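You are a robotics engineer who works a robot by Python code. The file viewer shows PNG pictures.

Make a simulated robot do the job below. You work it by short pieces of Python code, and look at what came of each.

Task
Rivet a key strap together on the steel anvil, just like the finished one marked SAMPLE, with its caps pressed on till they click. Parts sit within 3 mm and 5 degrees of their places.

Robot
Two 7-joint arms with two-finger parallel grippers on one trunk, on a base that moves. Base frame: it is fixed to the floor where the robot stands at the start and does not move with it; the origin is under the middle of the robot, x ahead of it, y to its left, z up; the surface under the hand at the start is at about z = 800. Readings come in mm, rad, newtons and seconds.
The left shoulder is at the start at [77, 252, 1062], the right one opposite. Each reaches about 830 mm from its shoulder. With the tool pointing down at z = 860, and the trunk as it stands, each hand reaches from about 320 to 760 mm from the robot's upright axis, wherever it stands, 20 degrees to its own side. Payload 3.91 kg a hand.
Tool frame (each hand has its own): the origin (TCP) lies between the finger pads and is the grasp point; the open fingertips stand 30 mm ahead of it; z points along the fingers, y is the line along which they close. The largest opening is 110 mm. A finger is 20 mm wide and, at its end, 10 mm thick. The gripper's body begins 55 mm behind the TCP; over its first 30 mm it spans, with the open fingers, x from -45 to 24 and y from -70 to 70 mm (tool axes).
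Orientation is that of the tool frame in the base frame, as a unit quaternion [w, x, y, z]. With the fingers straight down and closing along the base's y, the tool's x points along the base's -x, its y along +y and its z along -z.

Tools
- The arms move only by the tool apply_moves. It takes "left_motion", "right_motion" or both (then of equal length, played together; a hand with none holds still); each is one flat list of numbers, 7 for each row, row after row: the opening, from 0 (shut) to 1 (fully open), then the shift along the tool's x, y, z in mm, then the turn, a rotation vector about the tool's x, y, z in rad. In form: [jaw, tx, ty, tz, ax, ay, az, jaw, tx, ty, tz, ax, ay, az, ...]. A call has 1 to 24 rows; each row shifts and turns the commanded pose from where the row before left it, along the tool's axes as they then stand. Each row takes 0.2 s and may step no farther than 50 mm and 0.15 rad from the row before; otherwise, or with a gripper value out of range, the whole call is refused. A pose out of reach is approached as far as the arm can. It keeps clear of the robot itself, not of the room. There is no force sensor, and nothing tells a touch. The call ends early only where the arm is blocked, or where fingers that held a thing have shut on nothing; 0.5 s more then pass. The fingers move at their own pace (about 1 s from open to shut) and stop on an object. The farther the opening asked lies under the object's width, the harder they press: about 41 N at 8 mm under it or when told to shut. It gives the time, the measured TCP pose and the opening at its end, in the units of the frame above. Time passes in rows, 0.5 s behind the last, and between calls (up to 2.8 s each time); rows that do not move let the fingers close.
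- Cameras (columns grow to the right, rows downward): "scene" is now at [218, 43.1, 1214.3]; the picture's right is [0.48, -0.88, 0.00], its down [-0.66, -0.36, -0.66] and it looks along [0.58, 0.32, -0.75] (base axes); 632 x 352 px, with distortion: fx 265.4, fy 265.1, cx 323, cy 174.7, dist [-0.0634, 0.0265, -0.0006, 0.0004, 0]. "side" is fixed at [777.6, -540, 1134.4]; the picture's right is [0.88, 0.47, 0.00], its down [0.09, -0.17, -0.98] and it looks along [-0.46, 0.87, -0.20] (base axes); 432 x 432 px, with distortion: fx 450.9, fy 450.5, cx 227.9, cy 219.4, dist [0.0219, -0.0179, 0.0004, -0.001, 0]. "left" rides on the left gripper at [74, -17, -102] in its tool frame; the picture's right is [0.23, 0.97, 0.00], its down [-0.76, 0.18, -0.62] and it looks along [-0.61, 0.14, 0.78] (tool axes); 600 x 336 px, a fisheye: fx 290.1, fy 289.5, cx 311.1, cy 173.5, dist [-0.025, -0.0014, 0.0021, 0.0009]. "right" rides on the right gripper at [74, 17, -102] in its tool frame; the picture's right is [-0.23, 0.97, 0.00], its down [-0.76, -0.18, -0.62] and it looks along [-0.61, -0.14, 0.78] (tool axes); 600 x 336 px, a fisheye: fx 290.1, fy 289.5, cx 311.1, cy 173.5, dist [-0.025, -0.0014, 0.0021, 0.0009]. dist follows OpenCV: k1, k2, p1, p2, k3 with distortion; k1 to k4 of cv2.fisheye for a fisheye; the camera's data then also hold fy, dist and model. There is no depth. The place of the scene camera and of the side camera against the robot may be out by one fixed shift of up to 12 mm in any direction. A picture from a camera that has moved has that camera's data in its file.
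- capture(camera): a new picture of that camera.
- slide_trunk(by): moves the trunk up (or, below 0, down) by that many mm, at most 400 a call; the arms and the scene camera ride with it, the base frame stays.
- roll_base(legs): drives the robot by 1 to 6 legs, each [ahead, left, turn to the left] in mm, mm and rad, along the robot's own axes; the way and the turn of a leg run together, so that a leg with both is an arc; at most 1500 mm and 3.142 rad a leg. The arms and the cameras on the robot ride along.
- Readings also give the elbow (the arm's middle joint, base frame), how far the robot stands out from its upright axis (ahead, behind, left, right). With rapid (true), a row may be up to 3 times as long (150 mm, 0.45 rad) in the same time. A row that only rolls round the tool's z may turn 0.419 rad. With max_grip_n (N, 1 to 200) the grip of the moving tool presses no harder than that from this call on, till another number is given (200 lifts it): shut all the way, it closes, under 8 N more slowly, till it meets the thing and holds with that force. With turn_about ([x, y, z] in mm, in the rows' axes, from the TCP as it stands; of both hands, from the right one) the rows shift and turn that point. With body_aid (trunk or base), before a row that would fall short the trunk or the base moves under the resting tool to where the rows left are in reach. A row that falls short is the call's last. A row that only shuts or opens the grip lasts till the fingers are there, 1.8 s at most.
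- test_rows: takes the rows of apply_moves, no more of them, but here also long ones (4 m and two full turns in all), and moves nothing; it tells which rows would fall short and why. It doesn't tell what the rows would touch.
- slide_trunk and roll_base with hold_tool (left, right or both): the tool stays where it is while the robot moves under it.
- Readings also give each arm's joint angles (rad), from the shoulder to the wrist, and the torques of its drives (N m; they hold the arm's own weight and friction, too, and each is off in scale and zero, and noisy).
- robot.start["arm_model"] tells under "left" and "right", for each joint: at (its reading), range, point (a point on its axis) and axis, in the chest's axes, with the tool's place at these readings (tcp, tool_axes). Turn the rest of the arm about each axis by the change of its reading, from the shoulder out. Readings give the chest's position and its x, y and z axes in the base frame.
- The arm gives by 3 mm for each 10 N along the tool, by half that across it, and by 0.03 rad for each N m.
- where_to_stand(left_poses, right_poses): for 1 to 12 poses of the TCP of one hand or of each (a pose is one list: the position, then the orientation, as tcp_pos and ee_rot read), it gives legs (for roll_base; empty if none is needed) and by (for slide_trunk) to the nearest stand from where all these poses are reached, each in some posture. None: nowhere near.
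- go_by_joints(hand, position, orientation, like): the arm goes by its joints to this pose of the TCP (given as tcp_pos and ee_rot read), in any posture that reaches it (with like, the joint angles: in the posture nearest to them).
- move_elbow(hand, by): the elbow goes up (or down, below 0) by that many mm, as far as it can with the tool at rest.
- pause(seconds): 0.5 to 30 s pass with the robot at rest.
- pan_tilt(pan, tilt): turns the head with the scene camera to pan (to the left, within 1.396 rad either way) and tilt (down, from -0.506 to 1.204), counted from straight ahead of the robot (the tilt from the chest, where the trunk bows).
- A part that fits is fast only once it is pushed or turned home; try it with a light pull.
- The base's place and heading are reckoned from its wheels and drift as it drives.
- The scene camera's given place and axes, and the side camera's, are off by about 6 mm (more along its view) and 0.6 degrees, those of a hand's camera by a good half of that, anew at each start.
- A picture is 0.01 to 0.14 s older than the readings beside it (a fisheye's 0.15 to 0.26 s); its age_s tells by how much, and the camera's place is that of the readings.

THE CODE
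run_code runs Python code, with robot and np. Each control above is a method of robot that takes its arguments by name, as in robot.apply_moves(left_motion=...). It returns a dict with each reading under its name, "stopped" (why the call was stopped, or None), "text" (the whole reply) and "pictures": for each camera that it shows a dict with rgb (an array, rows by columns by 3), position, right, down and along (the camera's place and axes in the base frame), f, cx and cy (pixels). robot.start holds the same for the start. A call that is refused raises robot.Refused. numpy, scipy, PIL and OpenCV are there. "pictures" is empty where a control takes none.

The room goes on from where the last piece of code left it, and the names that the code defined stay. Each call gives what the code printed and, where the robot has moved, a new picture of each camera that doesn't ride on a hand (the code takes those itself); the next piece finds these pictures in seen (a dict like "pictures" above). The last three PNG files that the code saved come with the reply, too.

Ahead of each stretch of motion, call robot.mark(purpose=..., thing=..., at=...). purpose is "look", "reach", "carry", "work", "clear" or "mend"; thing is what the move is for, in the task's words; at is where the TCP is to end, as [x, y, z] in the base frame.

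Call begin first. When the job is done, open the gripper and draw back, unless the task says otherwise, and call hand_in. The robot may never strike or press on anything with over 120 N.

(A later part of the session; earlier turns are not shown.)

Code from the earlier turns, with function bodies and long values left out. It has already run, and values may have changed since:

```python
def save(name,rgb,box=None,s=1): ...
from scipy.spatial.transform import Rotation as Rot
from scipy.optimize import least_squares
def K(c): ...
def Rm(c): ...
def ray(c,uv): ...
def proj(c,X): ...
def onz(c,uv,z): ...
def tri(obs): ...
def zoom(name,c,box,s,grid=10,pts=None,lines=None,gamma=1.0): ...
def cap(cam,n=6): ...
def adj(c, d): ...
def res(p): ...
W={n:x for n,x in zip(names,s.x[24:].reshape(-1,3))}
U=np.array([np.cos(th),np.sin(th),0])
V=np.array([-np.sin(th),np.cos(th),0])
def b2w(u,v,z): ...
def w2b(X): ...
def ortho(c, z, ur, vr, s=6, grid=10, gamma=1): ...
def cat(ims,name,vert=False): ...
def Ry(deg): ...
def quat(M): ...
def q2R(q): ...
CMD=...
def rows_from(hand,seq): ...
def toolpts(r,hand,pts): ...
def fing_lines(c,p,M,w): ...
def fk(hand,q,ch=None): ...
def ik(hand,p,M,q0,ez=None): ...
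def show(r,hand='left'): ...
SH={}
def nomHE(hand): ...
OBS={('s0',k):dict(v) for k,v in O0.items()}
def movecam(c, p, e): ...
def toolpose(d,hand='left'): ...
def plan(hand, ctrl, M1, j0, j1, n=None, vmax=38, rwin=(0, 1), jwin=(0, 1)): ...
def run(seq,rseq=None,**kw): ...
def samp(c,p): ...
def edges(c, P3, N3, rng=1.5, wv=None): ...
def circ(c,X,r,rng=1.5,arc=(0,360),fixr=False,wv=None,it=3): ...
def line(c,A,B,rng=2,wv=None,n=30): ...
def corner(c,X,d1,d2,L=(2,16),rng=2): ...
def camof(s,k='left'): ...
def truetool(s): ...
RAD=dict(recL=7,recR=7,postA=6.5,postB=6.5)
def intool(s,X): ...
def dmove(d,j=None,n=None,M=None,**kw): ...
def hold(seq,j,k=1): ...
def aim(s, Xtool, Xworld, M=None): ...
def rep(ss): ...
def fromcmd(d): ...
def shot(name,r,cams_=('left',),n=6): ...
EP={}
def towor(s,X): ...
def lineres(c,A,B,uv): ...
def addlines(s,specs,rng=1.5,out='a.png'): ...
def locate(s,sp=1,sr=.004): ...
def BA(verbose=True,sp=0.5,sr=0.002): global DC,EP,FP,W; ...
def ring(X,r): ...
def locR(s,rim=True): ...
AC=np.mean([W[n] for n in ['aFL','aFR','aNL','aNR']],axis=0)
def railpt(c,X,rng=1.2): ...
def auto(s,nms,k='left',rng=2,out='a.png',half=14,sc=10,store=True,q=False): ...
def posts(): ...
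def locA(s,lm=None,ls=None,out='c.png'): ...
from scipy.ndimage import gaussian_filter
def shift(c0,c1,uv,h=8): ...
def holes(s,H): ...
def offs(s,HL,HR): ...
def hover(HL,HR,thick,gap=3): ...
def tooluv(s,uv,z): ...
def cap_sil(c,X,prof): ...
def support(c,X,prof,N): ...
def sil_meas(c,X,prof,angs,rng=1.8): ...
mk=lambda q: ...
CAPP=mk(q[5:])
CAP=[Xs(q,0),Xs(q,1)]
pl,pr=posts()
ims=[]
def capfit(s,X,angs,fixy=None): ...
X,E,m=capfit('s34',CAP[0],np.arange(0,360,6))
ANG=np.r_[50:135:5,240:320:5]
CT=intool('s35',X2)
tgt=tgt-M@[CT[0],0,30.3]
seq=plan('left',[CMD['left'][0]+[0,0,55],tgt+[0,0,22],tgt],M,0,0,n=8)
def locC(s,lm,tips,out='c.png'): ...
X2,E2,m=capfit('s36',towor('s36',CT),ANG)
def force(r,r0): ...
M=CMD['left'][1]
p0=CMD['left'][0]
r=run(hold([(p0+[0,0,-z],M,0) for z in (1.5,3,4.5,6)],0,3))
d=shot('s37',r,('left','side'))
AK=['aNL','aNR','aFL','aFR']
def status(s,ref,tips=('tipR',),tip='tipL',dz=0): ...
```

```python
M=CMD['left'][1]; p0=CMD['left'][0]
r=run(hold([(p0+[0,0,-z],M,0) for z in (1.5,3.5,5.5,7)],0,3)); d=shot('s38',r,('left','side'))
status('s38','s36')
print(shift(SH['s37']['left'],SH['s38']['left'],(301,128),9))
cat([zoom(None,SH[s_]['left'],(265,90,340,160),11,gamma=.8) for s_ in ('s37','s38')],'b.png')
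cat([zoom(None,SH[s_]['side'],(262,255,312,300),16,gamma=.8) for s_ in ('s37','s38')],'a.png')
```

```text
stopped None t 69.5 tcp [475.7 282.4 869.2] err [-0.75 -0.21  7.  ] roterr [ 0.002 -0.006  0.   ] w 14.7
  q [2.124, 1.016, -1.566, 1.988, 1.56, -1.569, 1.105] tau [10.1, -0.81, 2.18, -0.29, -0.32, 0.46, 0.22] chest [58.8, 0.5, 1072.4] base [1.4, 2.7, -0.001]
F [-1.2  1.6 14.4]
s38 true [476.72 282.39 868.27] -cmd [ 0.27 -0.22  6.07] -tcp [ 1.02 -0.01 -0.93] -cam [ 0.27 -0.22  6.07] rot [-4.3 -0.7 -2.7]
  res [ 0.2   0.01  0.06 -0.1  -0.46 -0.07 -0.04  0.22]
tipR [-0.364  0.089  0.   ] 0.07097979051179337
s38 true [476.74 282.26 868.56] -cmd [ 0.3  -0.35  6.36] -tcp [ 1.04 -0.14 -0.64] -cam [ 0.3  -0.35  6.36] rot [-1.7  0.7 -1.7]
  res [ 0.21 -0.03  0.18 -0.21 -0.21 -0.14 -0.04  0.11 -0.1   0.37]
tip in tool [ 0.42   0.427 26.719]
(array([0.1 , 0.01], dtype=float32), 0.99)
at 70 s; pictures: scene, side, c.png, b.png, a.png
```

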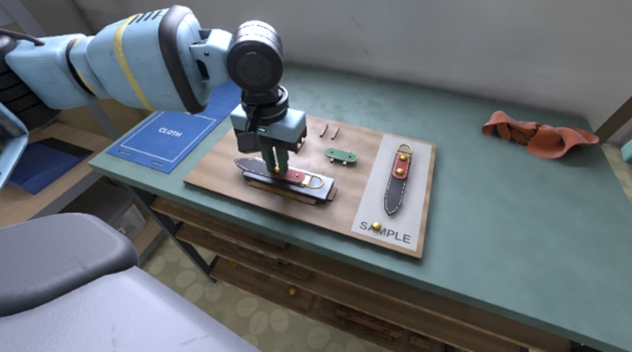

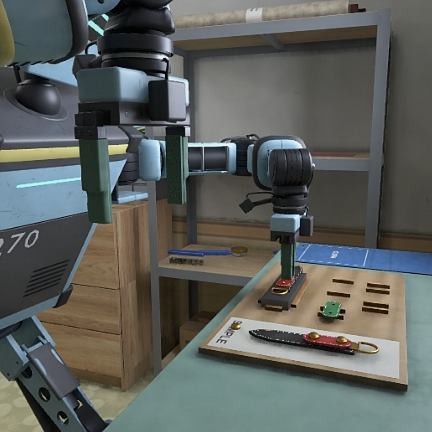

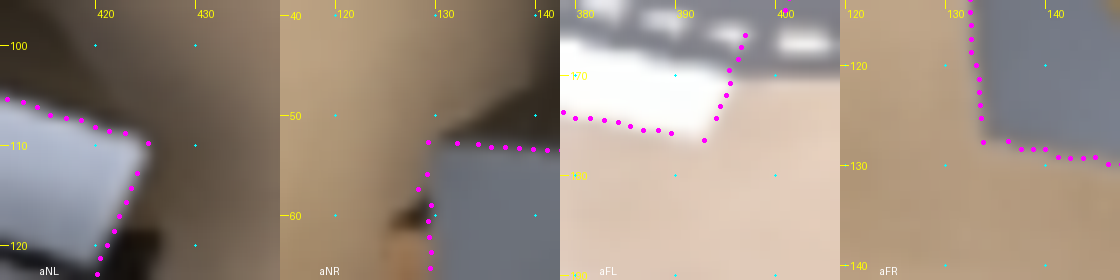

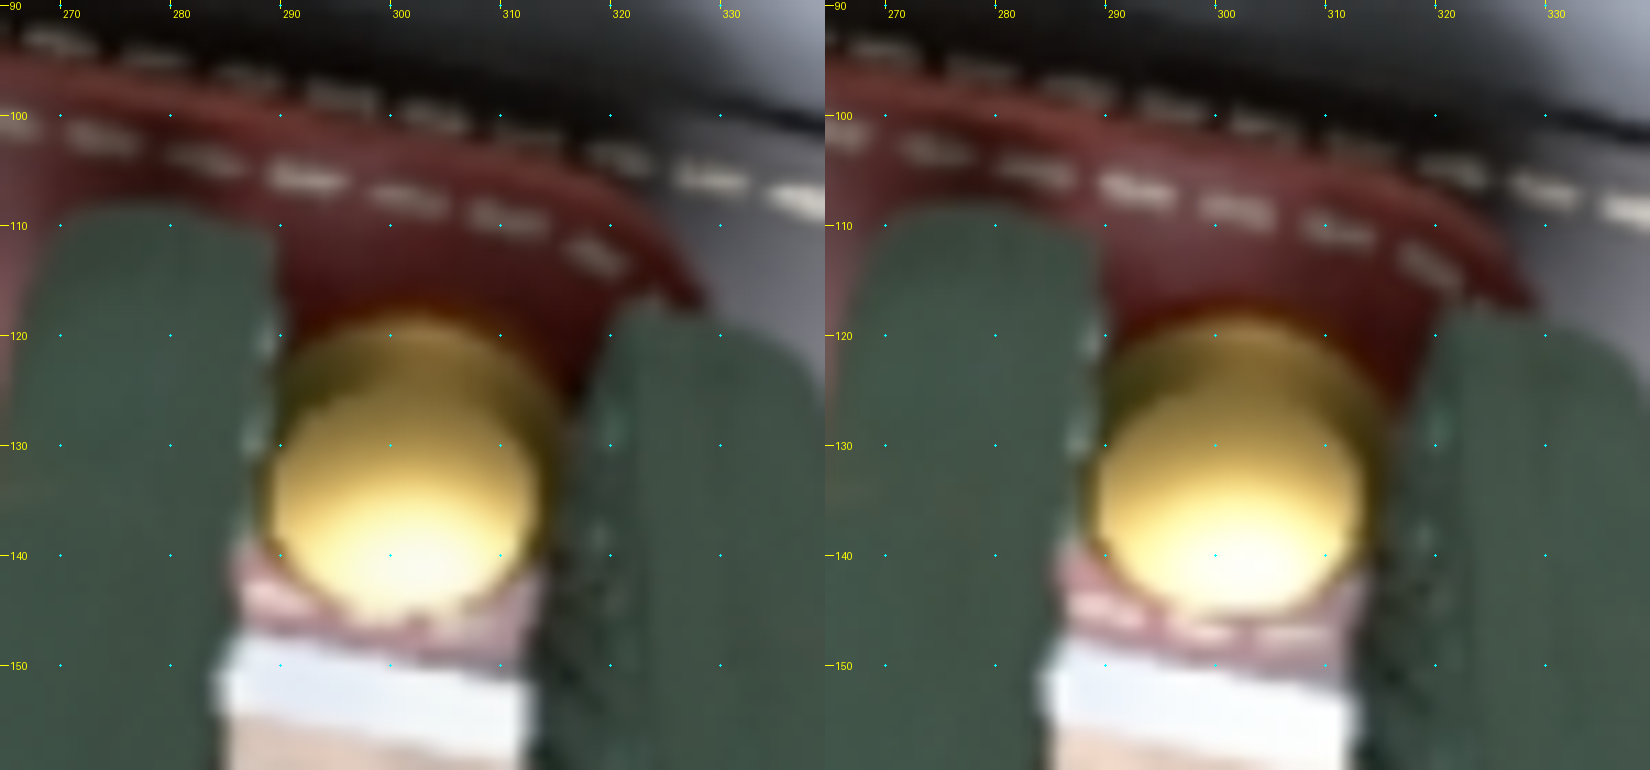

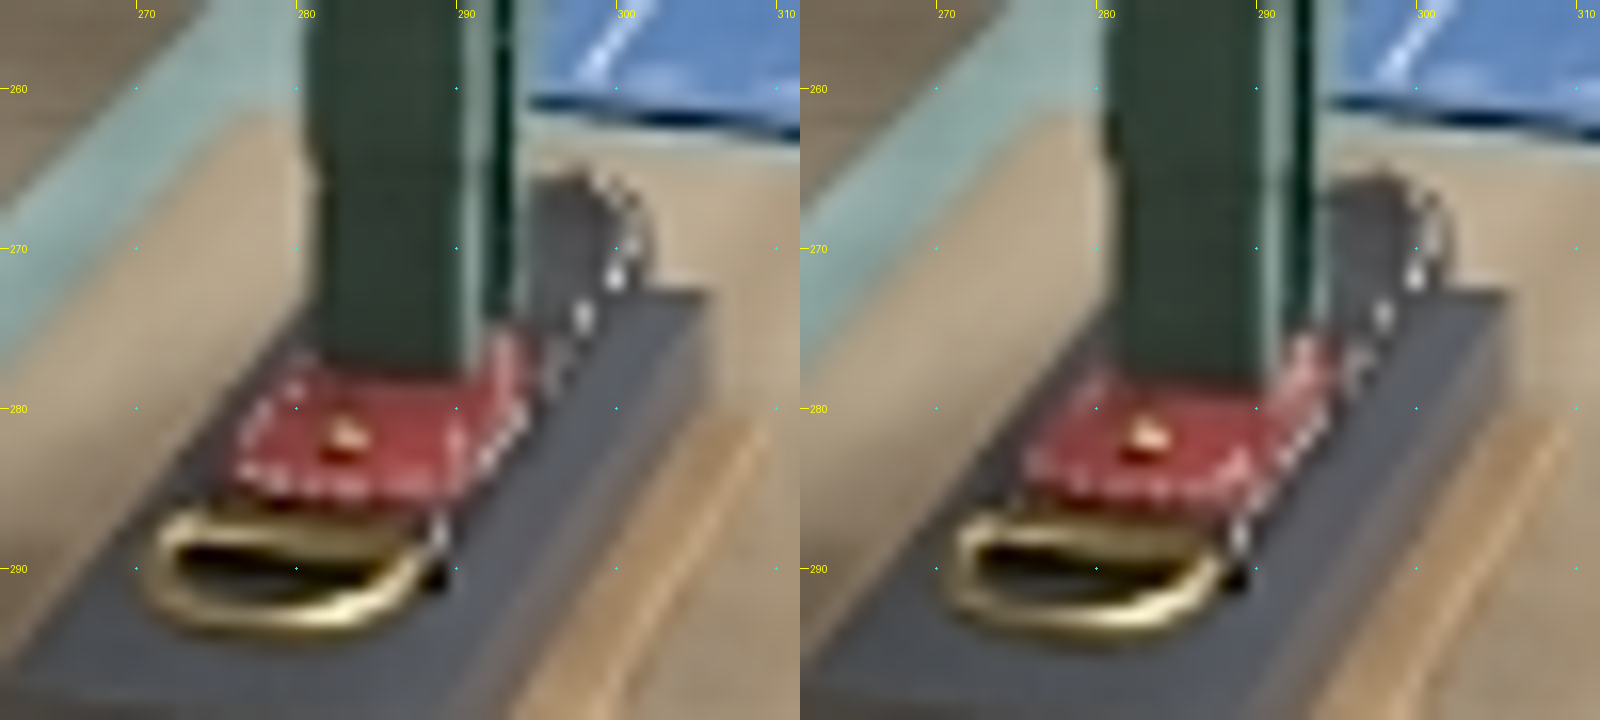

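```python
M=CMD['left'][1]; p0=CMD['left'][0]
r=run(hold([(p0+[0,0,-z],M,0) for z in (2.5,5,7)],0,3)); d=shot('s39',r,('left','side'))
status('s39','s36')
print(shift(SH['s37']['left'],SH['s39']['left'],(301,128),9))
for uv in [(228,112),(420,106),(134,52),(450,158),(150,100),(292,107)]: print(uv,shift(SH['s38']['left'],SH['s39']['left'],uv,7))
cat([zoom(None,SH[s_]['left'],(265,90,340,160),11,gamma=.8) for s_ in ('s38','s39')],'b.png')
```

```text
stopped None t 70.8 tcp [476.3 282.1 868.1] err [-0.15 -0.51 12.9 ] roterr [ 0.003 -0.008  0.002] w 14.7
  q [2.121, 1.014, -1.564, 1.986, 1.555, -1.567, 1.103] tau [6.16, -1.45, -1.3, -0.71, -0.4, 0.96, 0.11] chest [60.0, -0.7, 1071.8] base [1.4, 2.7, -0.001]
F [-3.   3.1 26.2]
s39 true [476.77 282.04 868.01] -cmd [ 0.33 -0.56 12.81] -tcp [ 0.47 -0.06 -0.09] -cam [ 0.33 -0.56 12.81] rot [-1.1 -1.9 -0.9]
  res [-0.02 -0.    0.01 -0.12 -0.01  0.01  0.01  0.13]
tipR [-0.231 -0.325  0.   ] 0.10088448028389185
s39 true [476.84 282.4  868.07] -cmd [ 0.39 -0.2  12.87] -tcp [ 0.54  0.3  -0.03] -cam [ 0.39 -0.2  12.87] rot [-3.8 -0.3 -2.2]
  res [ 0.07 -0.16  0.01 -0.17 -0.2   0.04  0.    0.03  0.04  0.3 ]
tip in tool [ 0.55   0.349 26.235]
(array([0.08, 0.49], dtype=float32), 0.95)
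(228, 112) (array([-0.25,  0.29], dtype=float32), 0.99)
(420, 106) (array([0.53, 0.32], dtype=float32), 0.98)
(134, 52) (array([-0.45, -0.02], dtype=float32), 0.99)
(450, 158) (array([0.44, 0.36], dtype=float32), 0.95)
(150, 100) (array([-0.4 , -0.26], dtype=float32), 0.97)
(292, 107) (array([-0.25,  0.24], dtype=float32), 0.97)
at 71 s; pictures: scene, side, c.png, b.png
```

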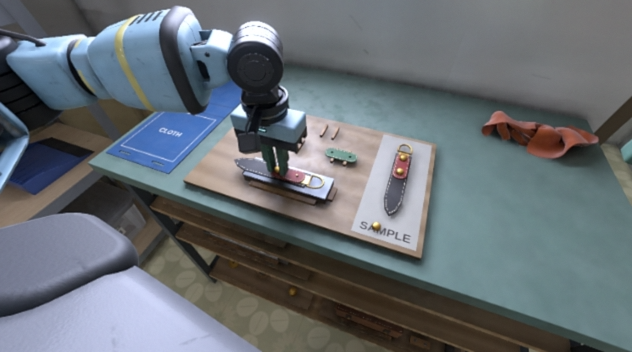

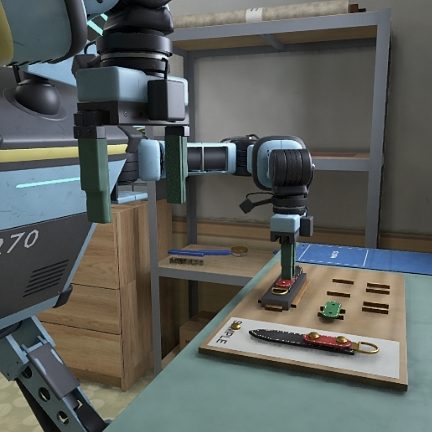

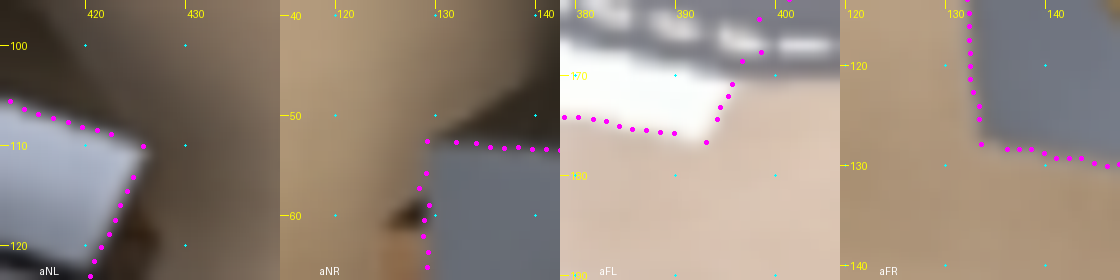

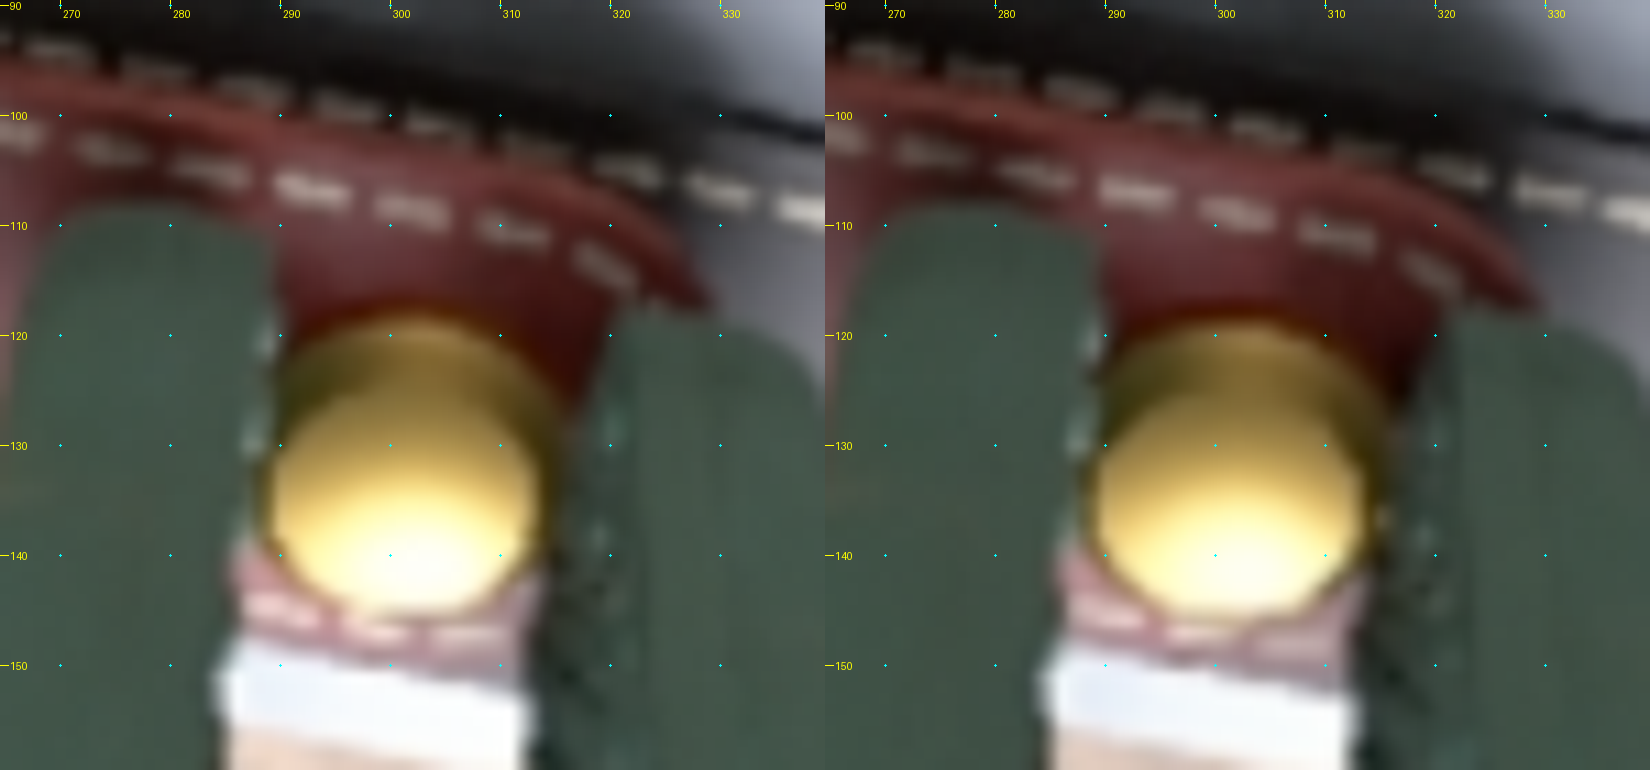

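```python
M=CMD['left'][1]; p0=CMD['left'][0]
r=run(hold([(np.r_[p0[:2],z],M,0) for z in (859,864,868,869.6,870.4)],0,3)); d=shot('s40',r,('left','side'))
status('s40','s36',tips=())
print('cap',shift(SH['s39']['left'],SH['s40']['left'],(301,128),9))
for uv in [(228,112),(420,106),(134,52),(450,158),(150,100),(292,107),(345,110),(250,95)]: print(uv,shift(SH['s39']['left'],SH['s40']['left'],uv,7))
cat([zoom(None,SH[s_]['left'],(265,70,360,160),9,gamma=.8) for s_ in ('s39','s40')],'b.png')
cat([zoom(None,SH[s_]['side'],(262,255,312,300),16,gamma=.8) for s_ in ('s39','s40')],'a.png')
```

```text
stopped None t 72.6 tcp [477.7 282.1 871.4] err [ 1.25 -0.51  1.  ] roterr [ 0.002 -0.004  0.   ] w 14.7
  q [2.122, 1.016, -1.557, 1.986, 1.564, -1.578, 1.101] tau [16.15, 0.33, 6.77, -0.32, -0.3, 0.08, 0.21] chest [59.3, -0.5, 1072.6] base [1.4, 2.7, -0.001]
F [-0.1  0.2 -1.1]
s40 true [476.76 282.94 870.19] -cmd [ 0.32  0.33 -0.21] -tcp [-0.94  0.84 -1.21] -cam [ 0.32  0.33 -0.21] rot [ 0.9 -1.9 -0.7]
  res [-0.28  0.04 -0.   -0.06  0.36  0.01 -0.01  0.01]
s40 true [476.58 283.02 870.36] -cmd [ 0.13  0.41 -0.04] -tcp [-1.12  0.92 -1.04] -cam [ 0.13  0.41 -0.04] rot [ 1.4 -3.7 -0.3]
  res [-0.76  0.01 -0.   -0.09  0.99  0.06  0.    0.04]
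tip in tool [ 0.484 -0.416 28.519]
cap (array([-0.04, -0.02], dtype=float32), 1.0)
(228, 112) (array([-0.19, -1.79], dtype=float32), 0.94)
(420, 106) None
(134, 52) (array([ 0.71, -1.27], dtype=float32), 0.97)
(450, 158) (array([-0.1 ,  0.85], dtype=float32), 0.95)
(150, 100) (array([ 1.08, -1.92], dtype=float32), 0.99)
(292, 107) (array([-0.68, -0.88], dtype=float32), 0.92)
(345, 110) (array([-0.64, -0.61], dtype=float32), 0.95)
(250, 95) None
at 73 s; pictures: scene, side, c.png, b.png, a.png
```

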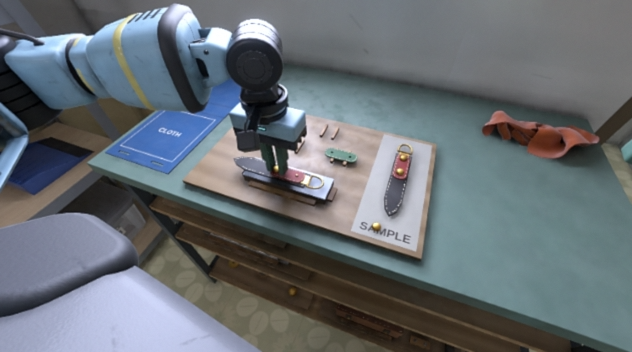

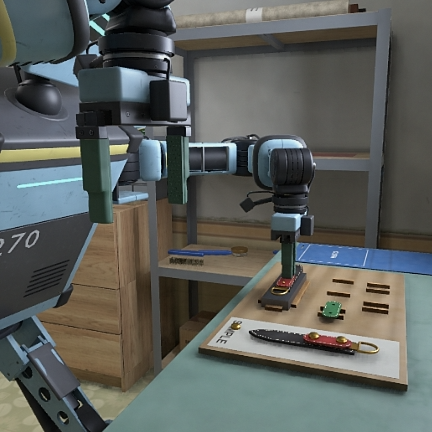

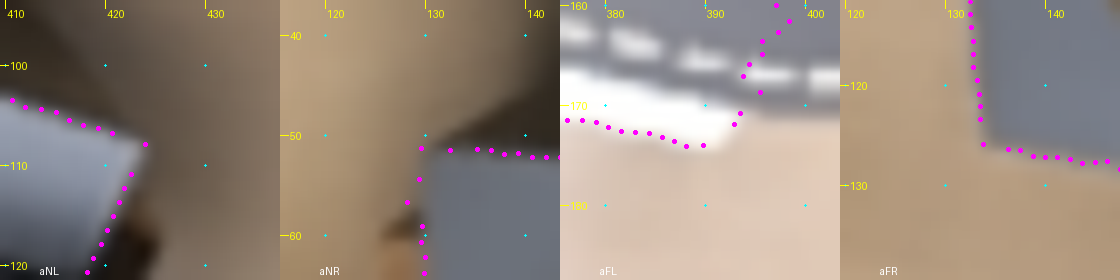

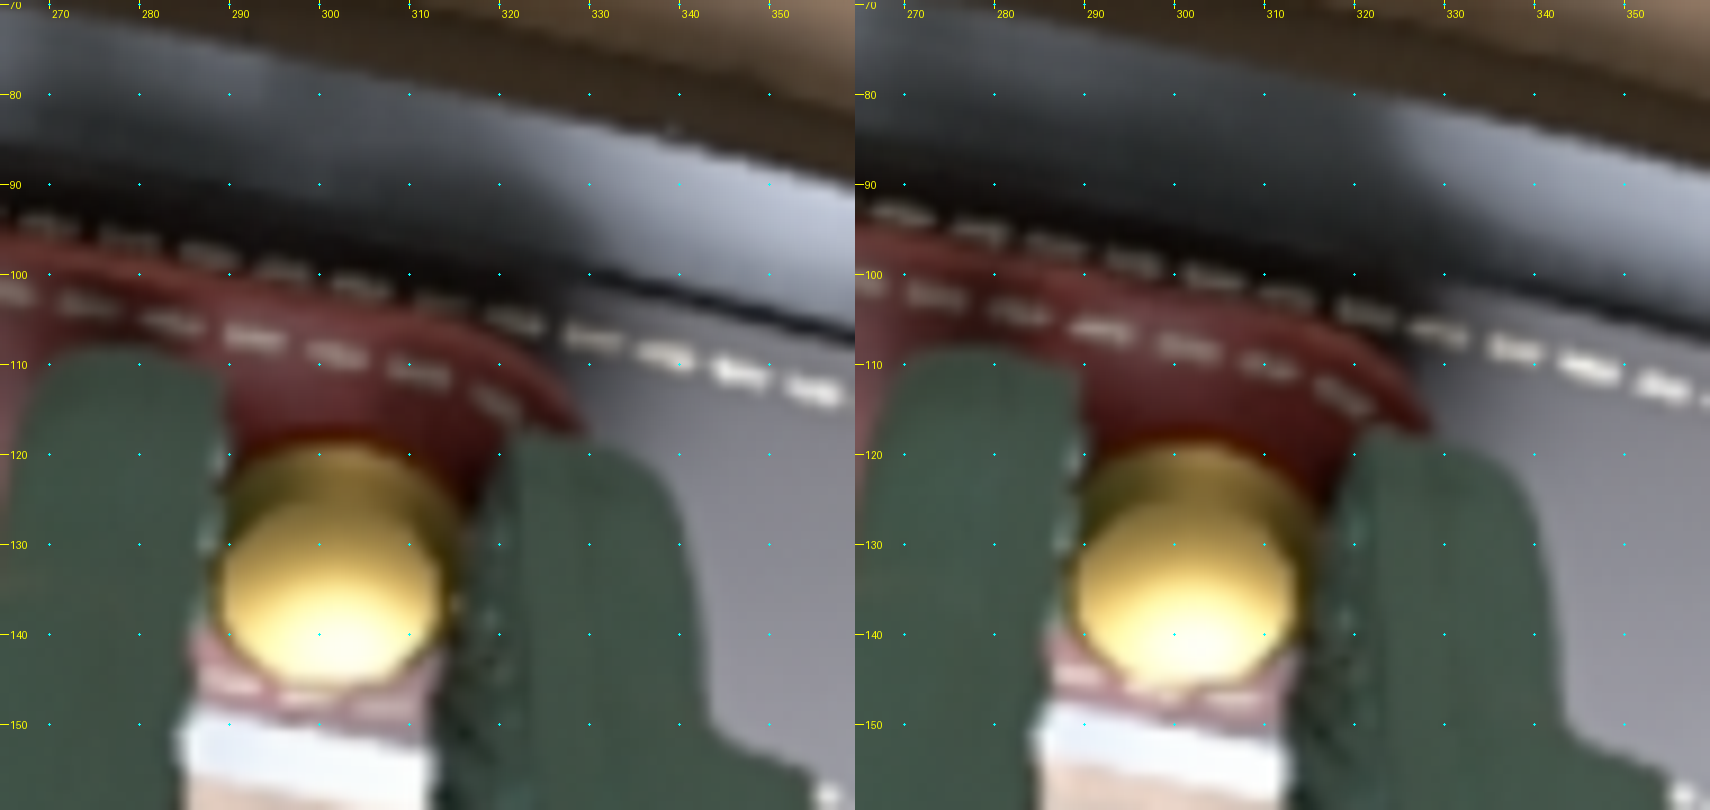

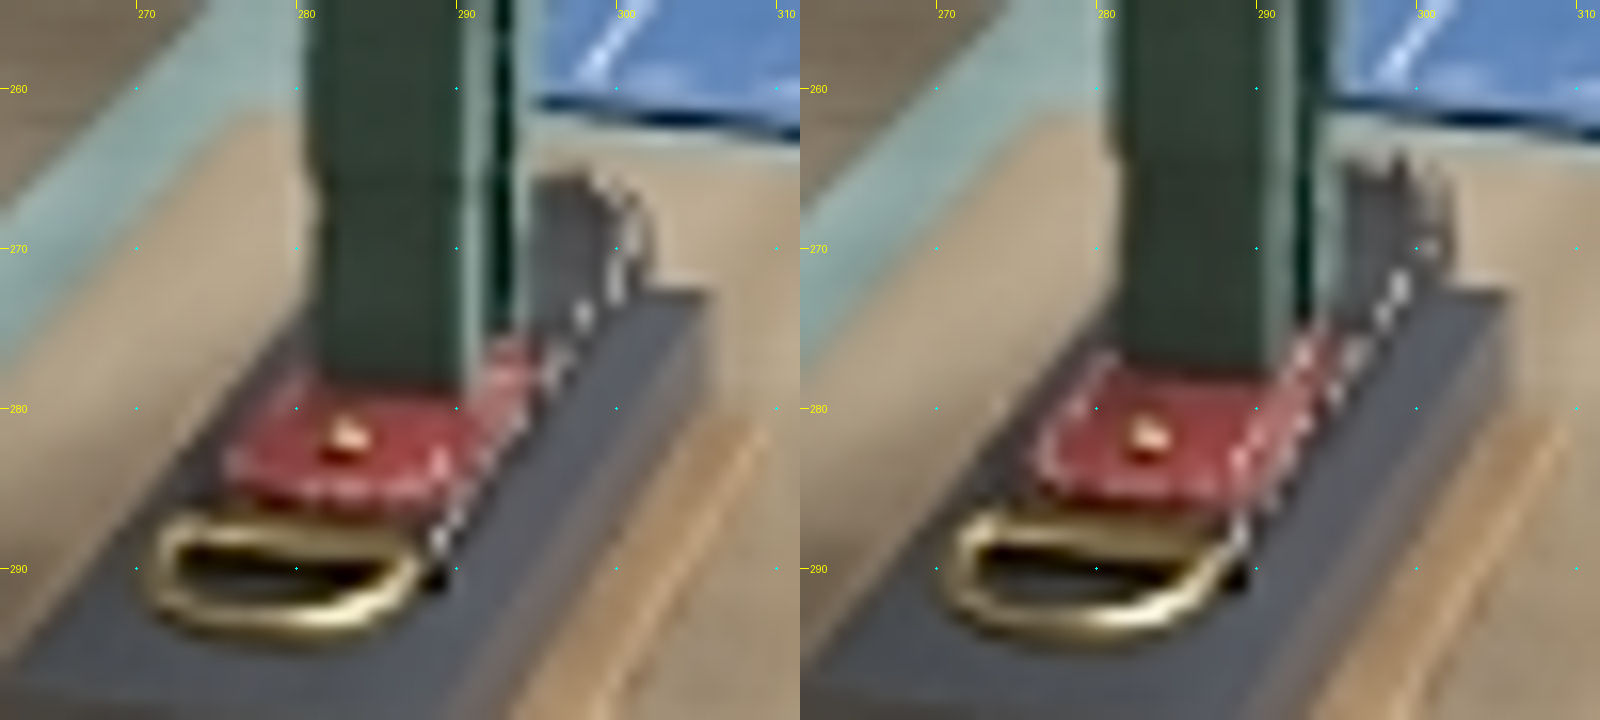

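```python
from scipy.ndimage import label, center_of_mass, maximum_filter
def orthoarr(c,z,ur,vr,s=6):
    us=np.arange(ur[0],ur[1],1/s); vs=np.arange(vr[0],vr[1],1/s); uu,vv=np.meshgrid(us,vs,indexing='ij')
    X=np.array([AC[0],AC[1],z])+uu[...,None]*U+vv[...,None]*V
    return X,samp(c,proj(c,X.reshape(-1,3)).reshape(uu.shape+(2,)))
def dashes(s,z=838.6):
    c=camof(s); X,I=orthoarr(c,z,(-16,16),(-38,38)); g=np.log(I[...,1].clip(3)); h=gaussian_filter(g,5.5)-gaussian_filter(g,16)
    pk=np.argwhere((h==maximum_filter(h,13))&(h>.07)); out=[]
    for i,j in pk:
        b=w2b(X[i,j]); rr=np.hypot(b[0],max(abs(b[1]+.3)-21,0))
        if 9.7<rr<12.7 and 0<i<h.shape[0]-1 and 0<j<h.shape[1]-1:
            di=.5*(h[i-1,j]-h[i+1,j])/(h[i-1,j]-2*h[i,j]+h[i+1,j]); dj=.5*(h[i,j-1]-h[i,j+1])/(h[i,j-1]-2*h[i,j]+h[i,j+1])
            out.append(X[i,j]+di/6*U+dj/6*V)
    return np.array(out)
OBS[('s40','left')].pop('aFL'); locate('s40',sp=3)
Dm={s_:dashes(s_) for s_ in ('s33','s34','s35','s36')}
TAB=[]
for x in Dm['s33']:
    ob=[]
    for s_,D_ in Dm.items():
        k=np.linalg.norm(D_-x,axis=1).argmin()
        if np.linalg.norm(D_[k]-x)<1: ob.append((camof(s_),proj(camof(s_),D_[k])))
    if len(ob)>=3: TAB.append(tri(ob)[0])
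TAB=np.array(TAB); zt=np.median(TAB[:,2]); print(len(TAB),'tab top',zt,TAB[:,2].std())
D36=dashes('s36',zt); D34=dashes('s34',zt); MOD=np.vstack([D34]+[x for x in dashes('s33',zt) if np.linalg.norm(D34-x,axis=1).min()>1.5])
def tabpose(s,z0=0,cen=None):
    c=camof(s); D_=dashes(s,zt+z0); dd=np.linalg.norm(D_[:,None,:2]-MOD[None,:,:2],axis=2); k=dd.argmin(1); ok=dd.min(1)<1.3; uv=proj(c,D_[ok]); Xm=MOD[k[ok]]
    C=np.r_[W[cen or 'tipL'][:2],zt]
    q=least_squares(lambda q:np.r_[(proj(c,C+q[:3]+Rot.from_rotvec(q[3:]).apply(Xm-C))-uv).ravel()/.2,q[3:]/.02],np.zeros(6),loss='cauchy',x_scale='jac')
    t=q.x[:3]; print(s,ok.sum(),'tab moved (u,v,z)',np.array([t@U,t@V,t[2]]).round(2),'rot',q.x[3:].round(3),'tab in tool',intool(s,C+t).round(2),'med',np.median(np.abs(q.fun)*.2).round(2))
for s_,z0 in (('s36',0),('s37',0),('s38',0),('s39',0),('s40',1)): tabpose(s_,z0)
cat([ortho(camof(s_),zt,(-28,28),(-75,125),8,gamma=.8) for s_ in ('s37','s39','s40')],'a.png',True)
```

```text
s40 true [476.91 282.97 869.9 ] -cmd [ 0.46  0.36 -0.5 ] -tcp [-0.79  0.87 -1.5 ] -cam [ 0.46  0.36 -0.5 ] rot [-0.7 -2.1 -1.5]
  res [-0.04  0.01  0.01 -0.16  0.02  0.16]
33 tab top 838.4442023020418 0.2676666144421627
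s36 23 tab moved (u,v,z) [ 0.11 -0.11  0.15] rot [ 0.003  0.019 -0.003] tab in tool [ 0.19 -0.03 35.97] med 0.13
s37 24 tab moved (u,v,z) [ 0.28 -0.25 -0.13] rot [ 0.008  0.017 -0.003] tab in tool [-0.04 -0.03 31.72] med 0.25
s38 25 tab moved (u,v,z) [-0.02 -0.07  0.21] rot [0.015 0.018 0.001] tab in tool [ 0.44  0.36 29.9 ] med 0.23
s39 23 tab moved (u,v,z) [-0.24  0.1   0.66] rot [0.008 0.036 0.001] tab in tool [ 0.79  0.46 28.96] med 0.2
s40 23 tab moved (u,v,z) [0.26 0.09 1.52] rot [ 0.029  0.02  -0.007] tab in tool [ 0.5  -0.18 29.94] med 0.2
at 73 s; pictures: a.png
```

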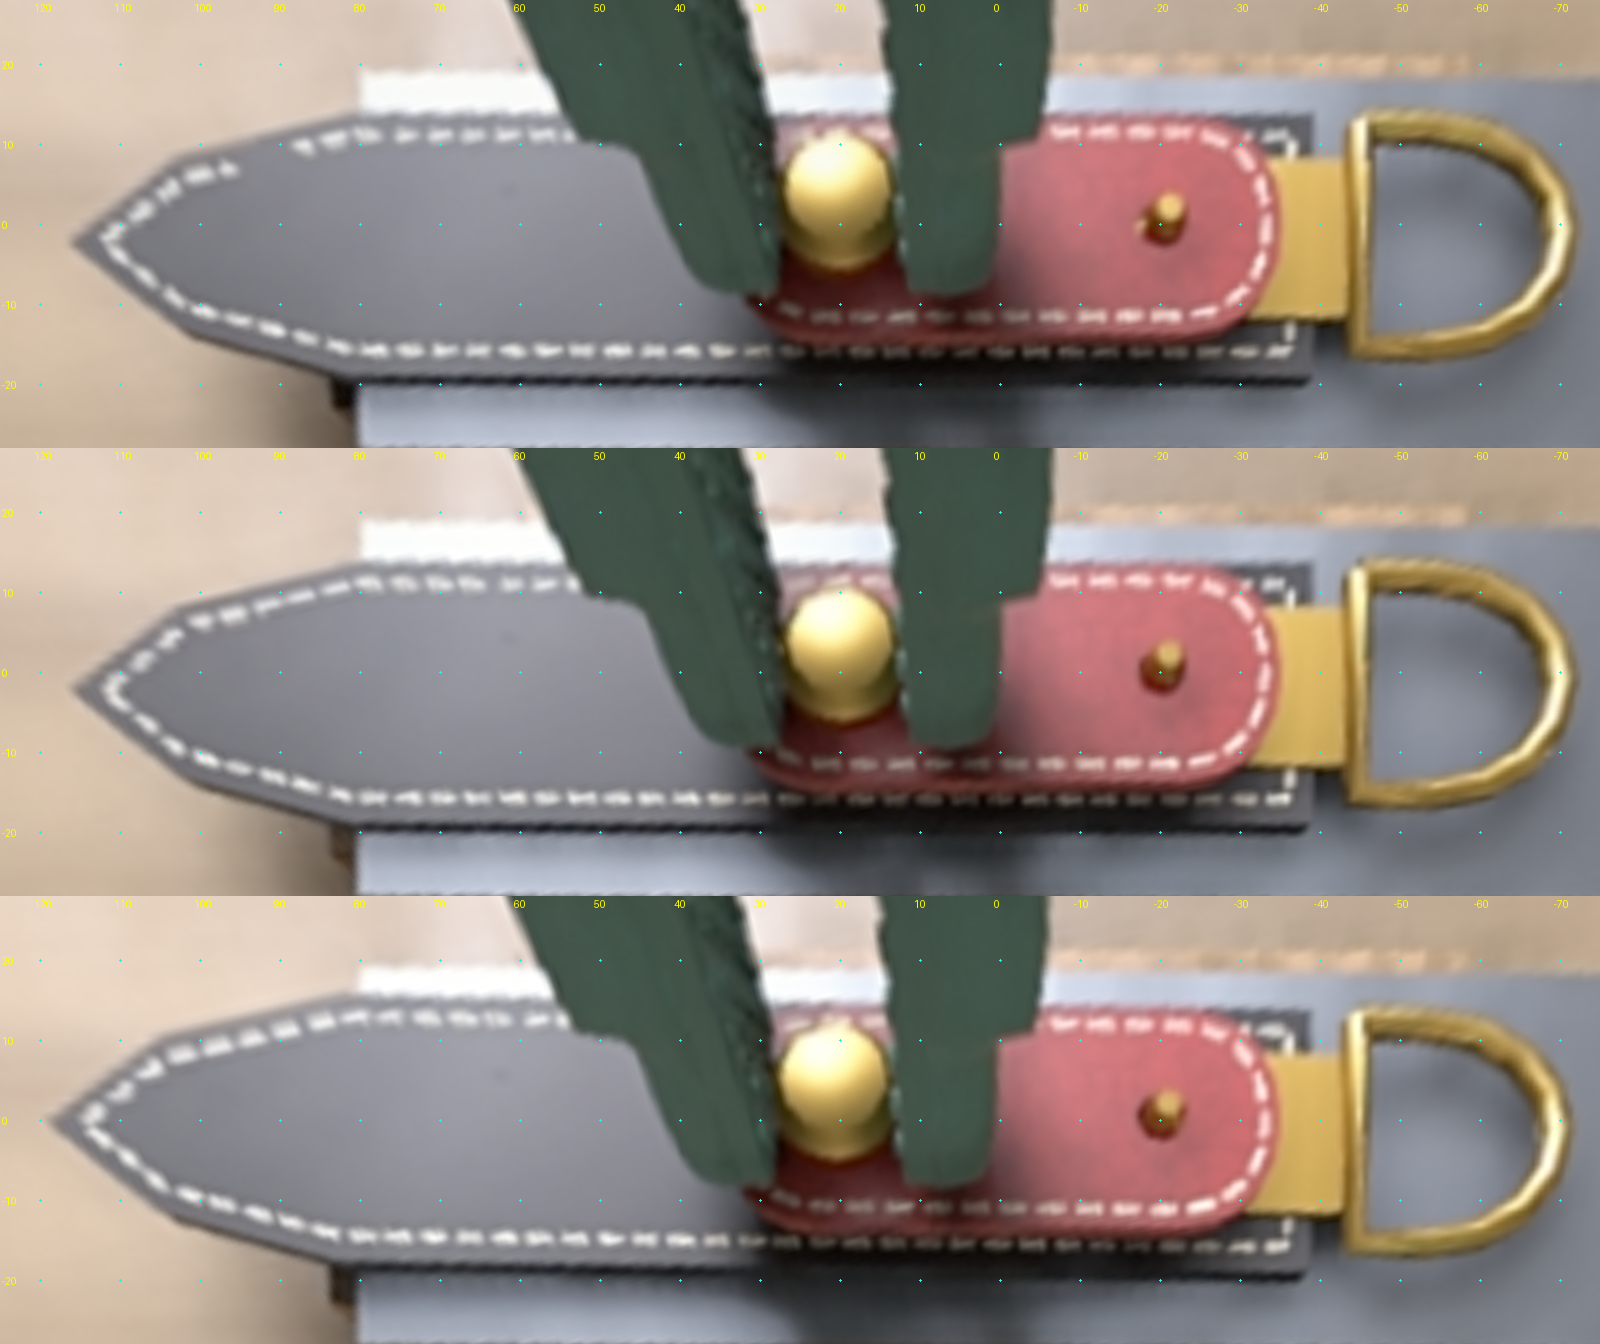

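```python
M=CMD['left'][1]; p0=CMD['left'][0]-0.2*V-0.1*U
r=run(hold(hold([(np.r_[p0[:2],z],M,0) for z in (869.2,868.2)],0,2),26/110)); d=shot('s41',r,('left','side'))
status('s41','s36'); tabpose('s41')
X2,E2,m=capfit('s41',np.r_[W['tipL'][:2],zt],np.arange(0,360,6)); print('cap-post',X2[:2]-W['tipL'][:2],m)
zoom('a.png',d['left'],(190,70,360,165),9,gamma=.8)
if abs(intool('s41',W['tipL'])[2]-26.4)<1:
    tgt=np.r_[CAP[1][:2],843.4]
    robot.mark(purpose='reach',thing='second rivet cap',at=[float(x) for x in tgt])
    seq=plan('left',[CMD['left'][0]+[0,0,75],tgt+[0,0,80],tgt],M,26/110,27/110,n=12)
    seq=[(CMD['left'][0]+[0,0,4],M,26/110)]+[(q+np.array([0,0,8.])*max(0,1-i/5),N,j) for i,(q,N,j) in enumerate(seq)]
    print([ w2b(q[0]).round().tolist() for q in seq])
    r=run(hold(seq,27/110,3)); d=shot('s42',r,('left','side'))
    zoom('b.png',d['left'],(0,0,600,336),3,grid=20)
    locC('s42',['pNL','pNR','aNR','bNR'],()); print(intool('s42',CAP[1]))
    X,E,m=capfit('s42',CAP[1],np.arange(0,360,6)); print(X-CAP[1],m,intool('s42',X))
```

```text
stopped None t 73.9 tcp [476.2 282.9 868.9] err [-0.17  0.51  0.7 ] roterr [ 0.    -0.004  0.   ] w 25.6
  q [2.119, 1.016, -1.557, 1.988, 1.56, -1.573, 1.103] tau [15.18, 0.3, 5.86, -0.5, -0.26, 0.04, 0.21] chest [59.2, -0.6, 1072.7] base [1.4, 2.7, -0.001]
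F [0.1 0.1 1.5]
s41 true [476.59 282.44 868.1 ] -cmd [ 0.22  0.05 -0.1 ] -tcp [ 0.39 -0.46 -0.8 ] -cam [ 0.22  0.05 -0.1 ] rot [-2.2  0.6 -1.5]
  res [ 0.14  0.   -0.05 -0.17 -0.42 -0.04  0.12  0.26]
tipR [-0.185  0.017  0.   ] 0.11898555231782793
s41 true [476.68 282.43 868.08] -cmd [ 0.31  0.04 -0.12] -tcp [ 0.48 -0.47 -0.82] -cam [ 0.31  0.04 -0.12] rot [-2.2  1.2 -1.1]
  res [ 0.2  -0.02  0.06 -0.26 -0.34 -0.12  0.04  0.16 -0.07  0.18]
tip in tool [ 0.364  0.253 26.243]
s41 22 tab moved (u,v,z) [-0.14 -0.12 -0.55] rot [-0.001  0.021  0.003] tab in tool [ 0.49  0.14 30.19] med 0.21
cap-post [0.11  0.001] 0.18725981614318243
[[0.0, 20.0, 872.0], [0.0, 19.0, 883.0], [-1.0, 11.0, 898.0], [-6.0, -11.0, 912.0], [-11.0, -38.0, 917.0], [-17.0, -65.0, 917.0], [-22.0, -93.0, 913.0], [-27.0, -119.0, 906.0], [-32.0, -145.0, 896.0], [-37.0, -167.0, 880.0], [-39.0, -180.0, 861.0], [-40.0, -184.0, 848.0], [-40.0, -184.0, 843.0]]
stopped None t 77.2 tcp [462.9  74.2 844.7] err [ 0.3  -0.94  1.3 ] roterr [ 0.    -0.004  0.   ] w 25.7
  q [2.1, 0.461, -1.614, 1.883, 1.522, -1.525, 1.555] tau [18.94, 0.57, 6.72, -0.03, -0.27, 0.07, 0.16] chest [60.0, -0.2, 1071.8] base [1.4, 2.7, -0.001]
s42 true [462.63  73.24 843.59] -cmd [ 0.03 -1.9   0.19] -tcp [-0.27 -0.96 -1.11] -cam [ 0.03 -1.9   0.19] rot [ 2.6 -0.  -2.1]
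  res [ 0.03 -0.28  0.    0.12 -0.07  0.17  0.02 -0.05]
s42 true [462.6   73.22 843.78] -cmd [ 0.   -1.92  0.38] -tcp [-0.3  -0.98 -0.92] -cam [ 0.   -1.92  0.38] rot [ 1.3  0.5 -2.1]
  res [ 0.04 -0.33  0.15  0.16 -0.09  0.17 -0.11 -0.08]
[-0.254  1.862 32.093]
[ 0.283 -0.425  0.   ] 0.3458248827494401 [-0.48   1.404 32.092]
at 77 s; pictures: scene, side, a.png, b.png, c.png
```

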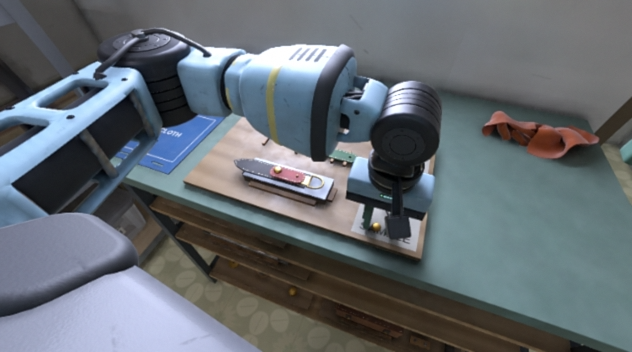

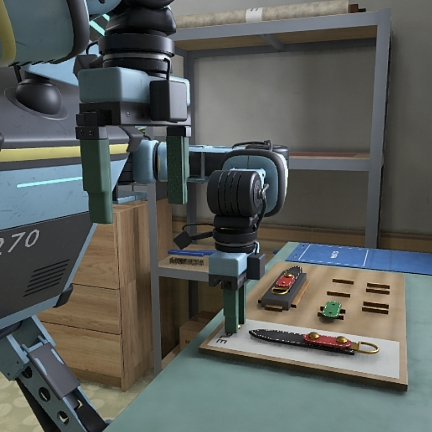

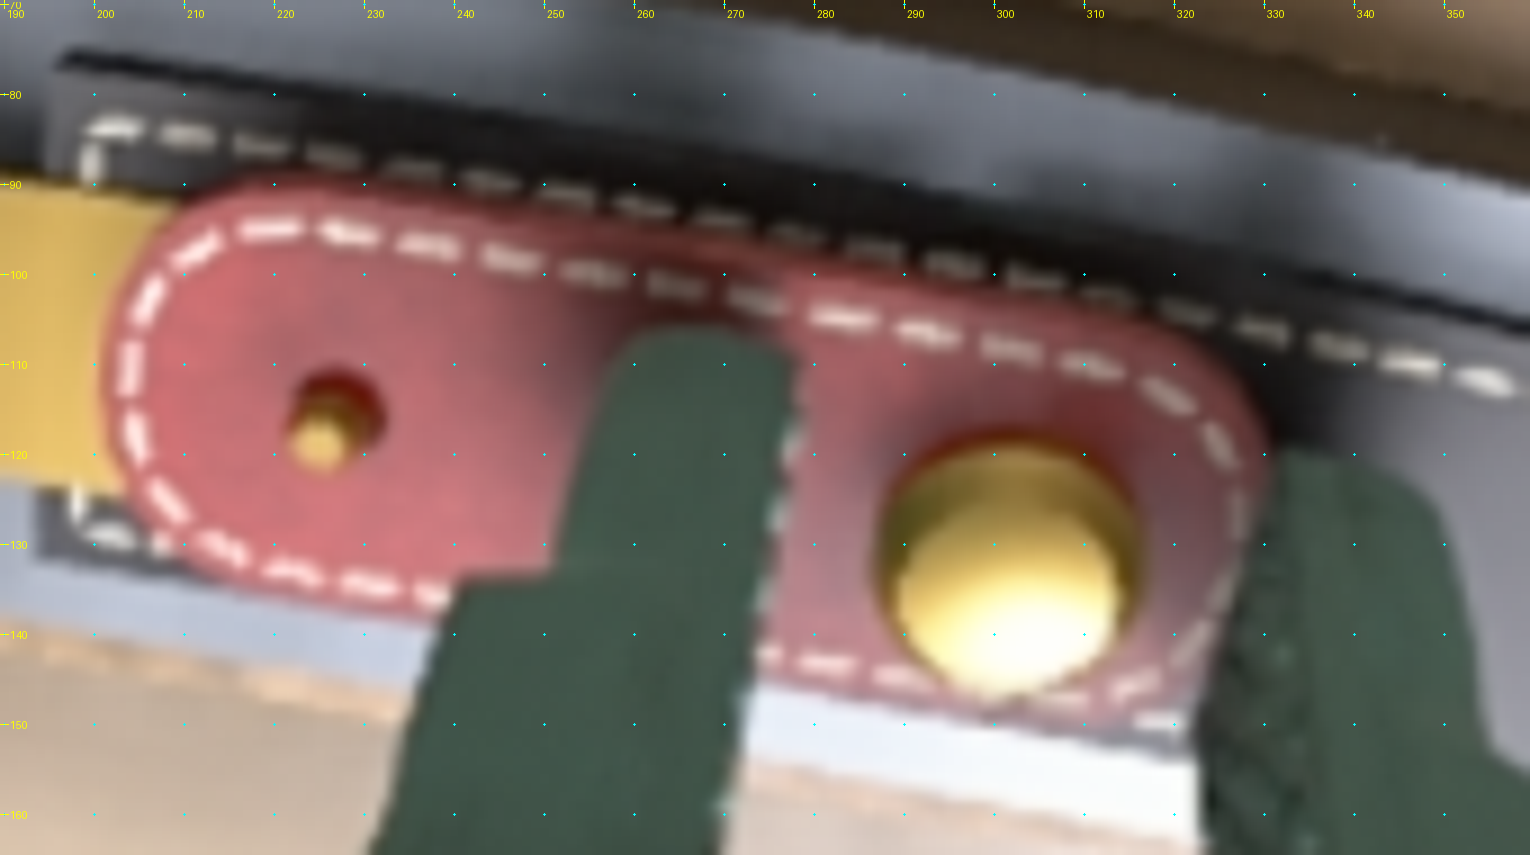

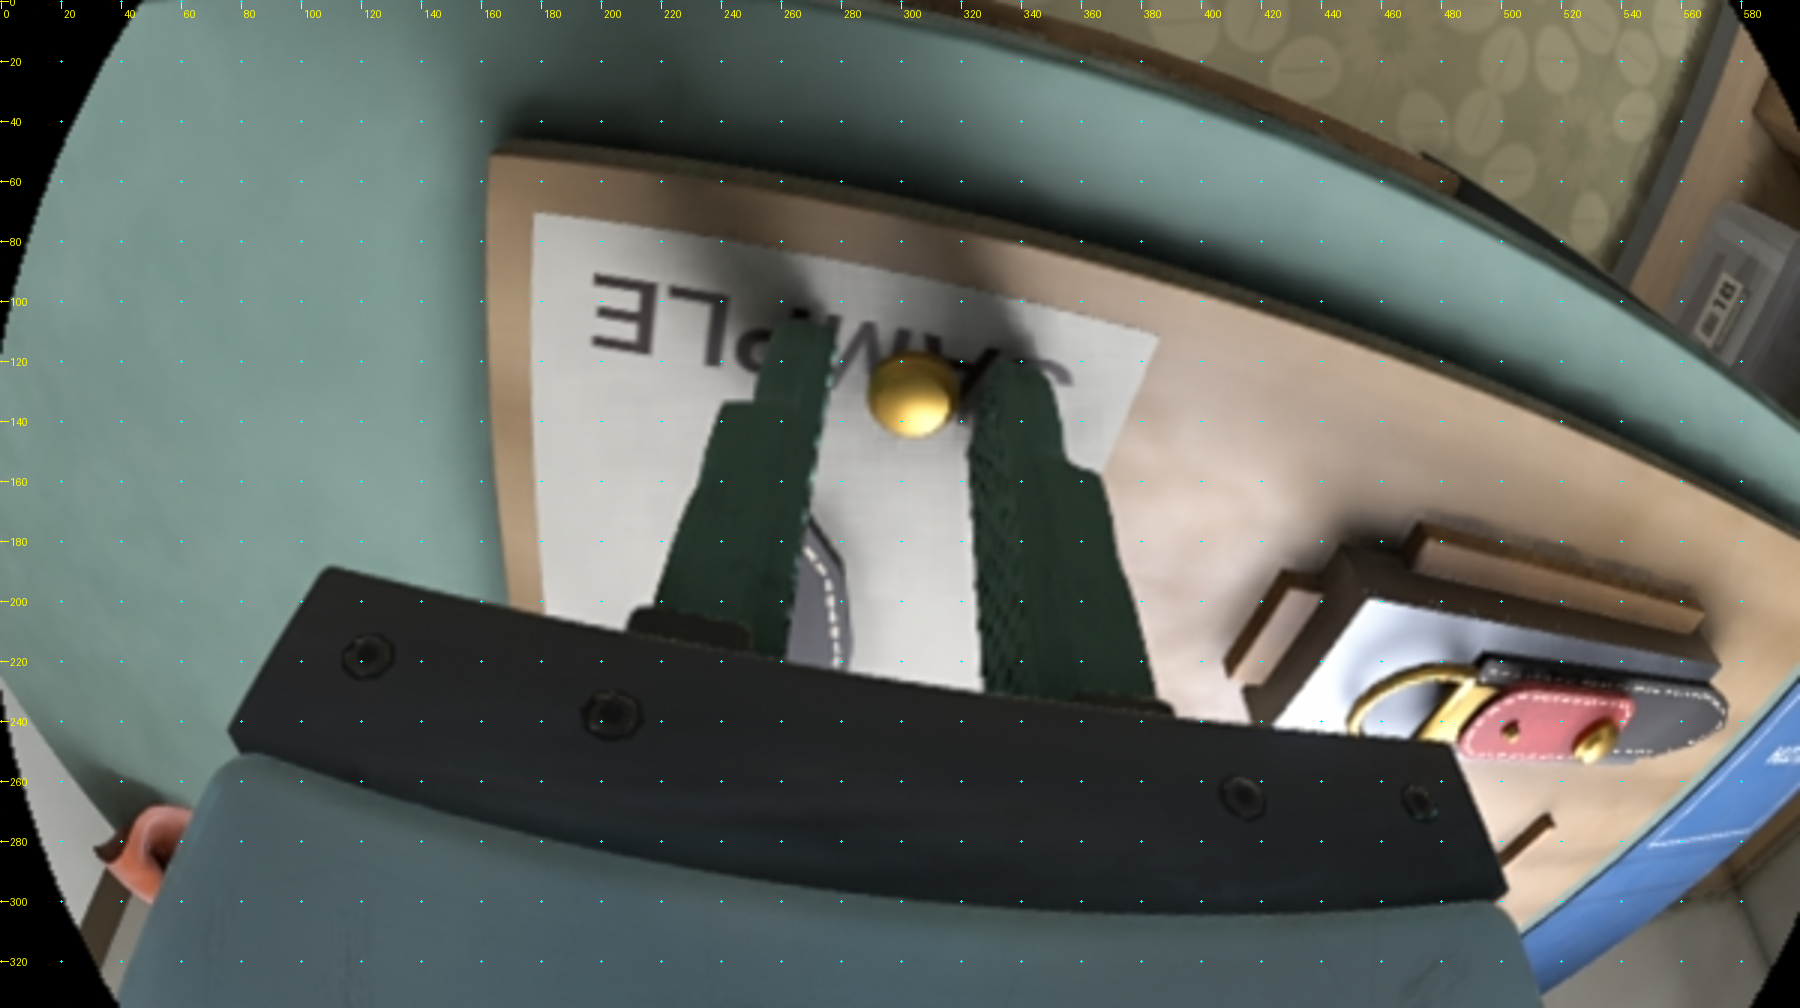

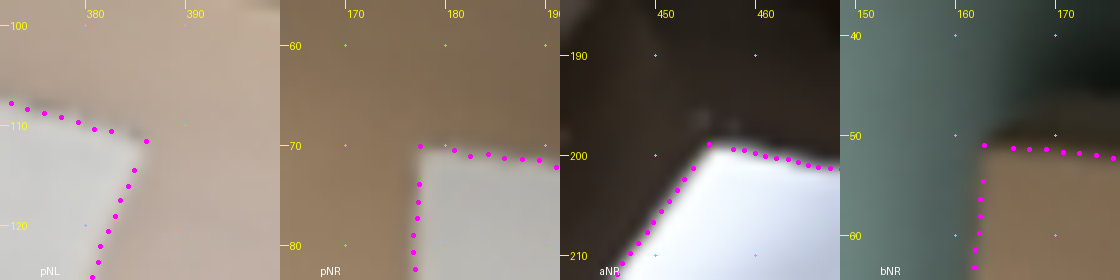

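```python
CAP[1]=X
M=CMD['left'][1]; p0=CMD['left'][0]
r=run(hold([(p0+M@np.array([-.5,1.2,1.0]),M,25.7/110),(p0+M@np.array([-.5,1.2,1.6]),M,21/110)],0)); d=shot('s43',r,('left','side'))
EP['s43']=EP['s42'].copy(); locC('s43',['pNL','pNR','aNR','bNR'],()); print(intool('s43',CAP[1]))
print(shift(SH['s35']['left'],SH['s43']['left'],(301,128),9),shift(SH['s35']['left'],SH['s43']['left'],(301,143),8))
cat([zoom(None,SH[s_]['left'],(275,100,330,160),14,gamma=.8) for s_ in ('s35','s43')],'b.png')
zoom('a.png',d['side'],(250,255,390,360),10,gamma=.7)
```

```text
stopped None t 78.4 tcp [463.4  74.9 842.9] err [ 0.46 -1.5   1.1 ] roterr [ 0.    -0.004  0.   ] w 15.1
  q [2.096, 0.464, -1.616, 1.883, 1.517, -1.522, 1.553] tau [18.76, -0.36, 6.62, 0.06, -0.28, 0.06, 0.19] chest [60.0, -0.2, 1071.8] base [1.4, 2.7, -0.001]
s43 true [463.14  74.73 841.9 ] -cmd [ 0.21 -1.67  0.1 ] -tcp [-0.26 -0.17 -1.  ] -cam [ 0.21 -1.67  0.1 ] rot [ 2.7  0.1 -1.3]
  res [ 0.01 -0.33  0.14  0.13 -0.06  0.19 -0.08 -0.06]
s43 true [463.15  74.75 841.9 ] -cmd [ 0.21 -1.65  0.1 ] -tcp [-0.25 -0.15 -1.  ] -cam [ 0.21 -1.65  0.1 ] rot [ 2.5  0.1 -1.3]
  res [ 0.02 -0.37  0.14  0.16 -0.06  0.19 -0.08 -0.07]
[ 0.275 -0.069 30.212]
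(array([-1.62,  0.85], dtype=float32), 0.68) (array([-0.12,  0.31], dtype=float32), 0.86)
at 78 s; pictures: scene, side, c.png, b.png, a.png
```

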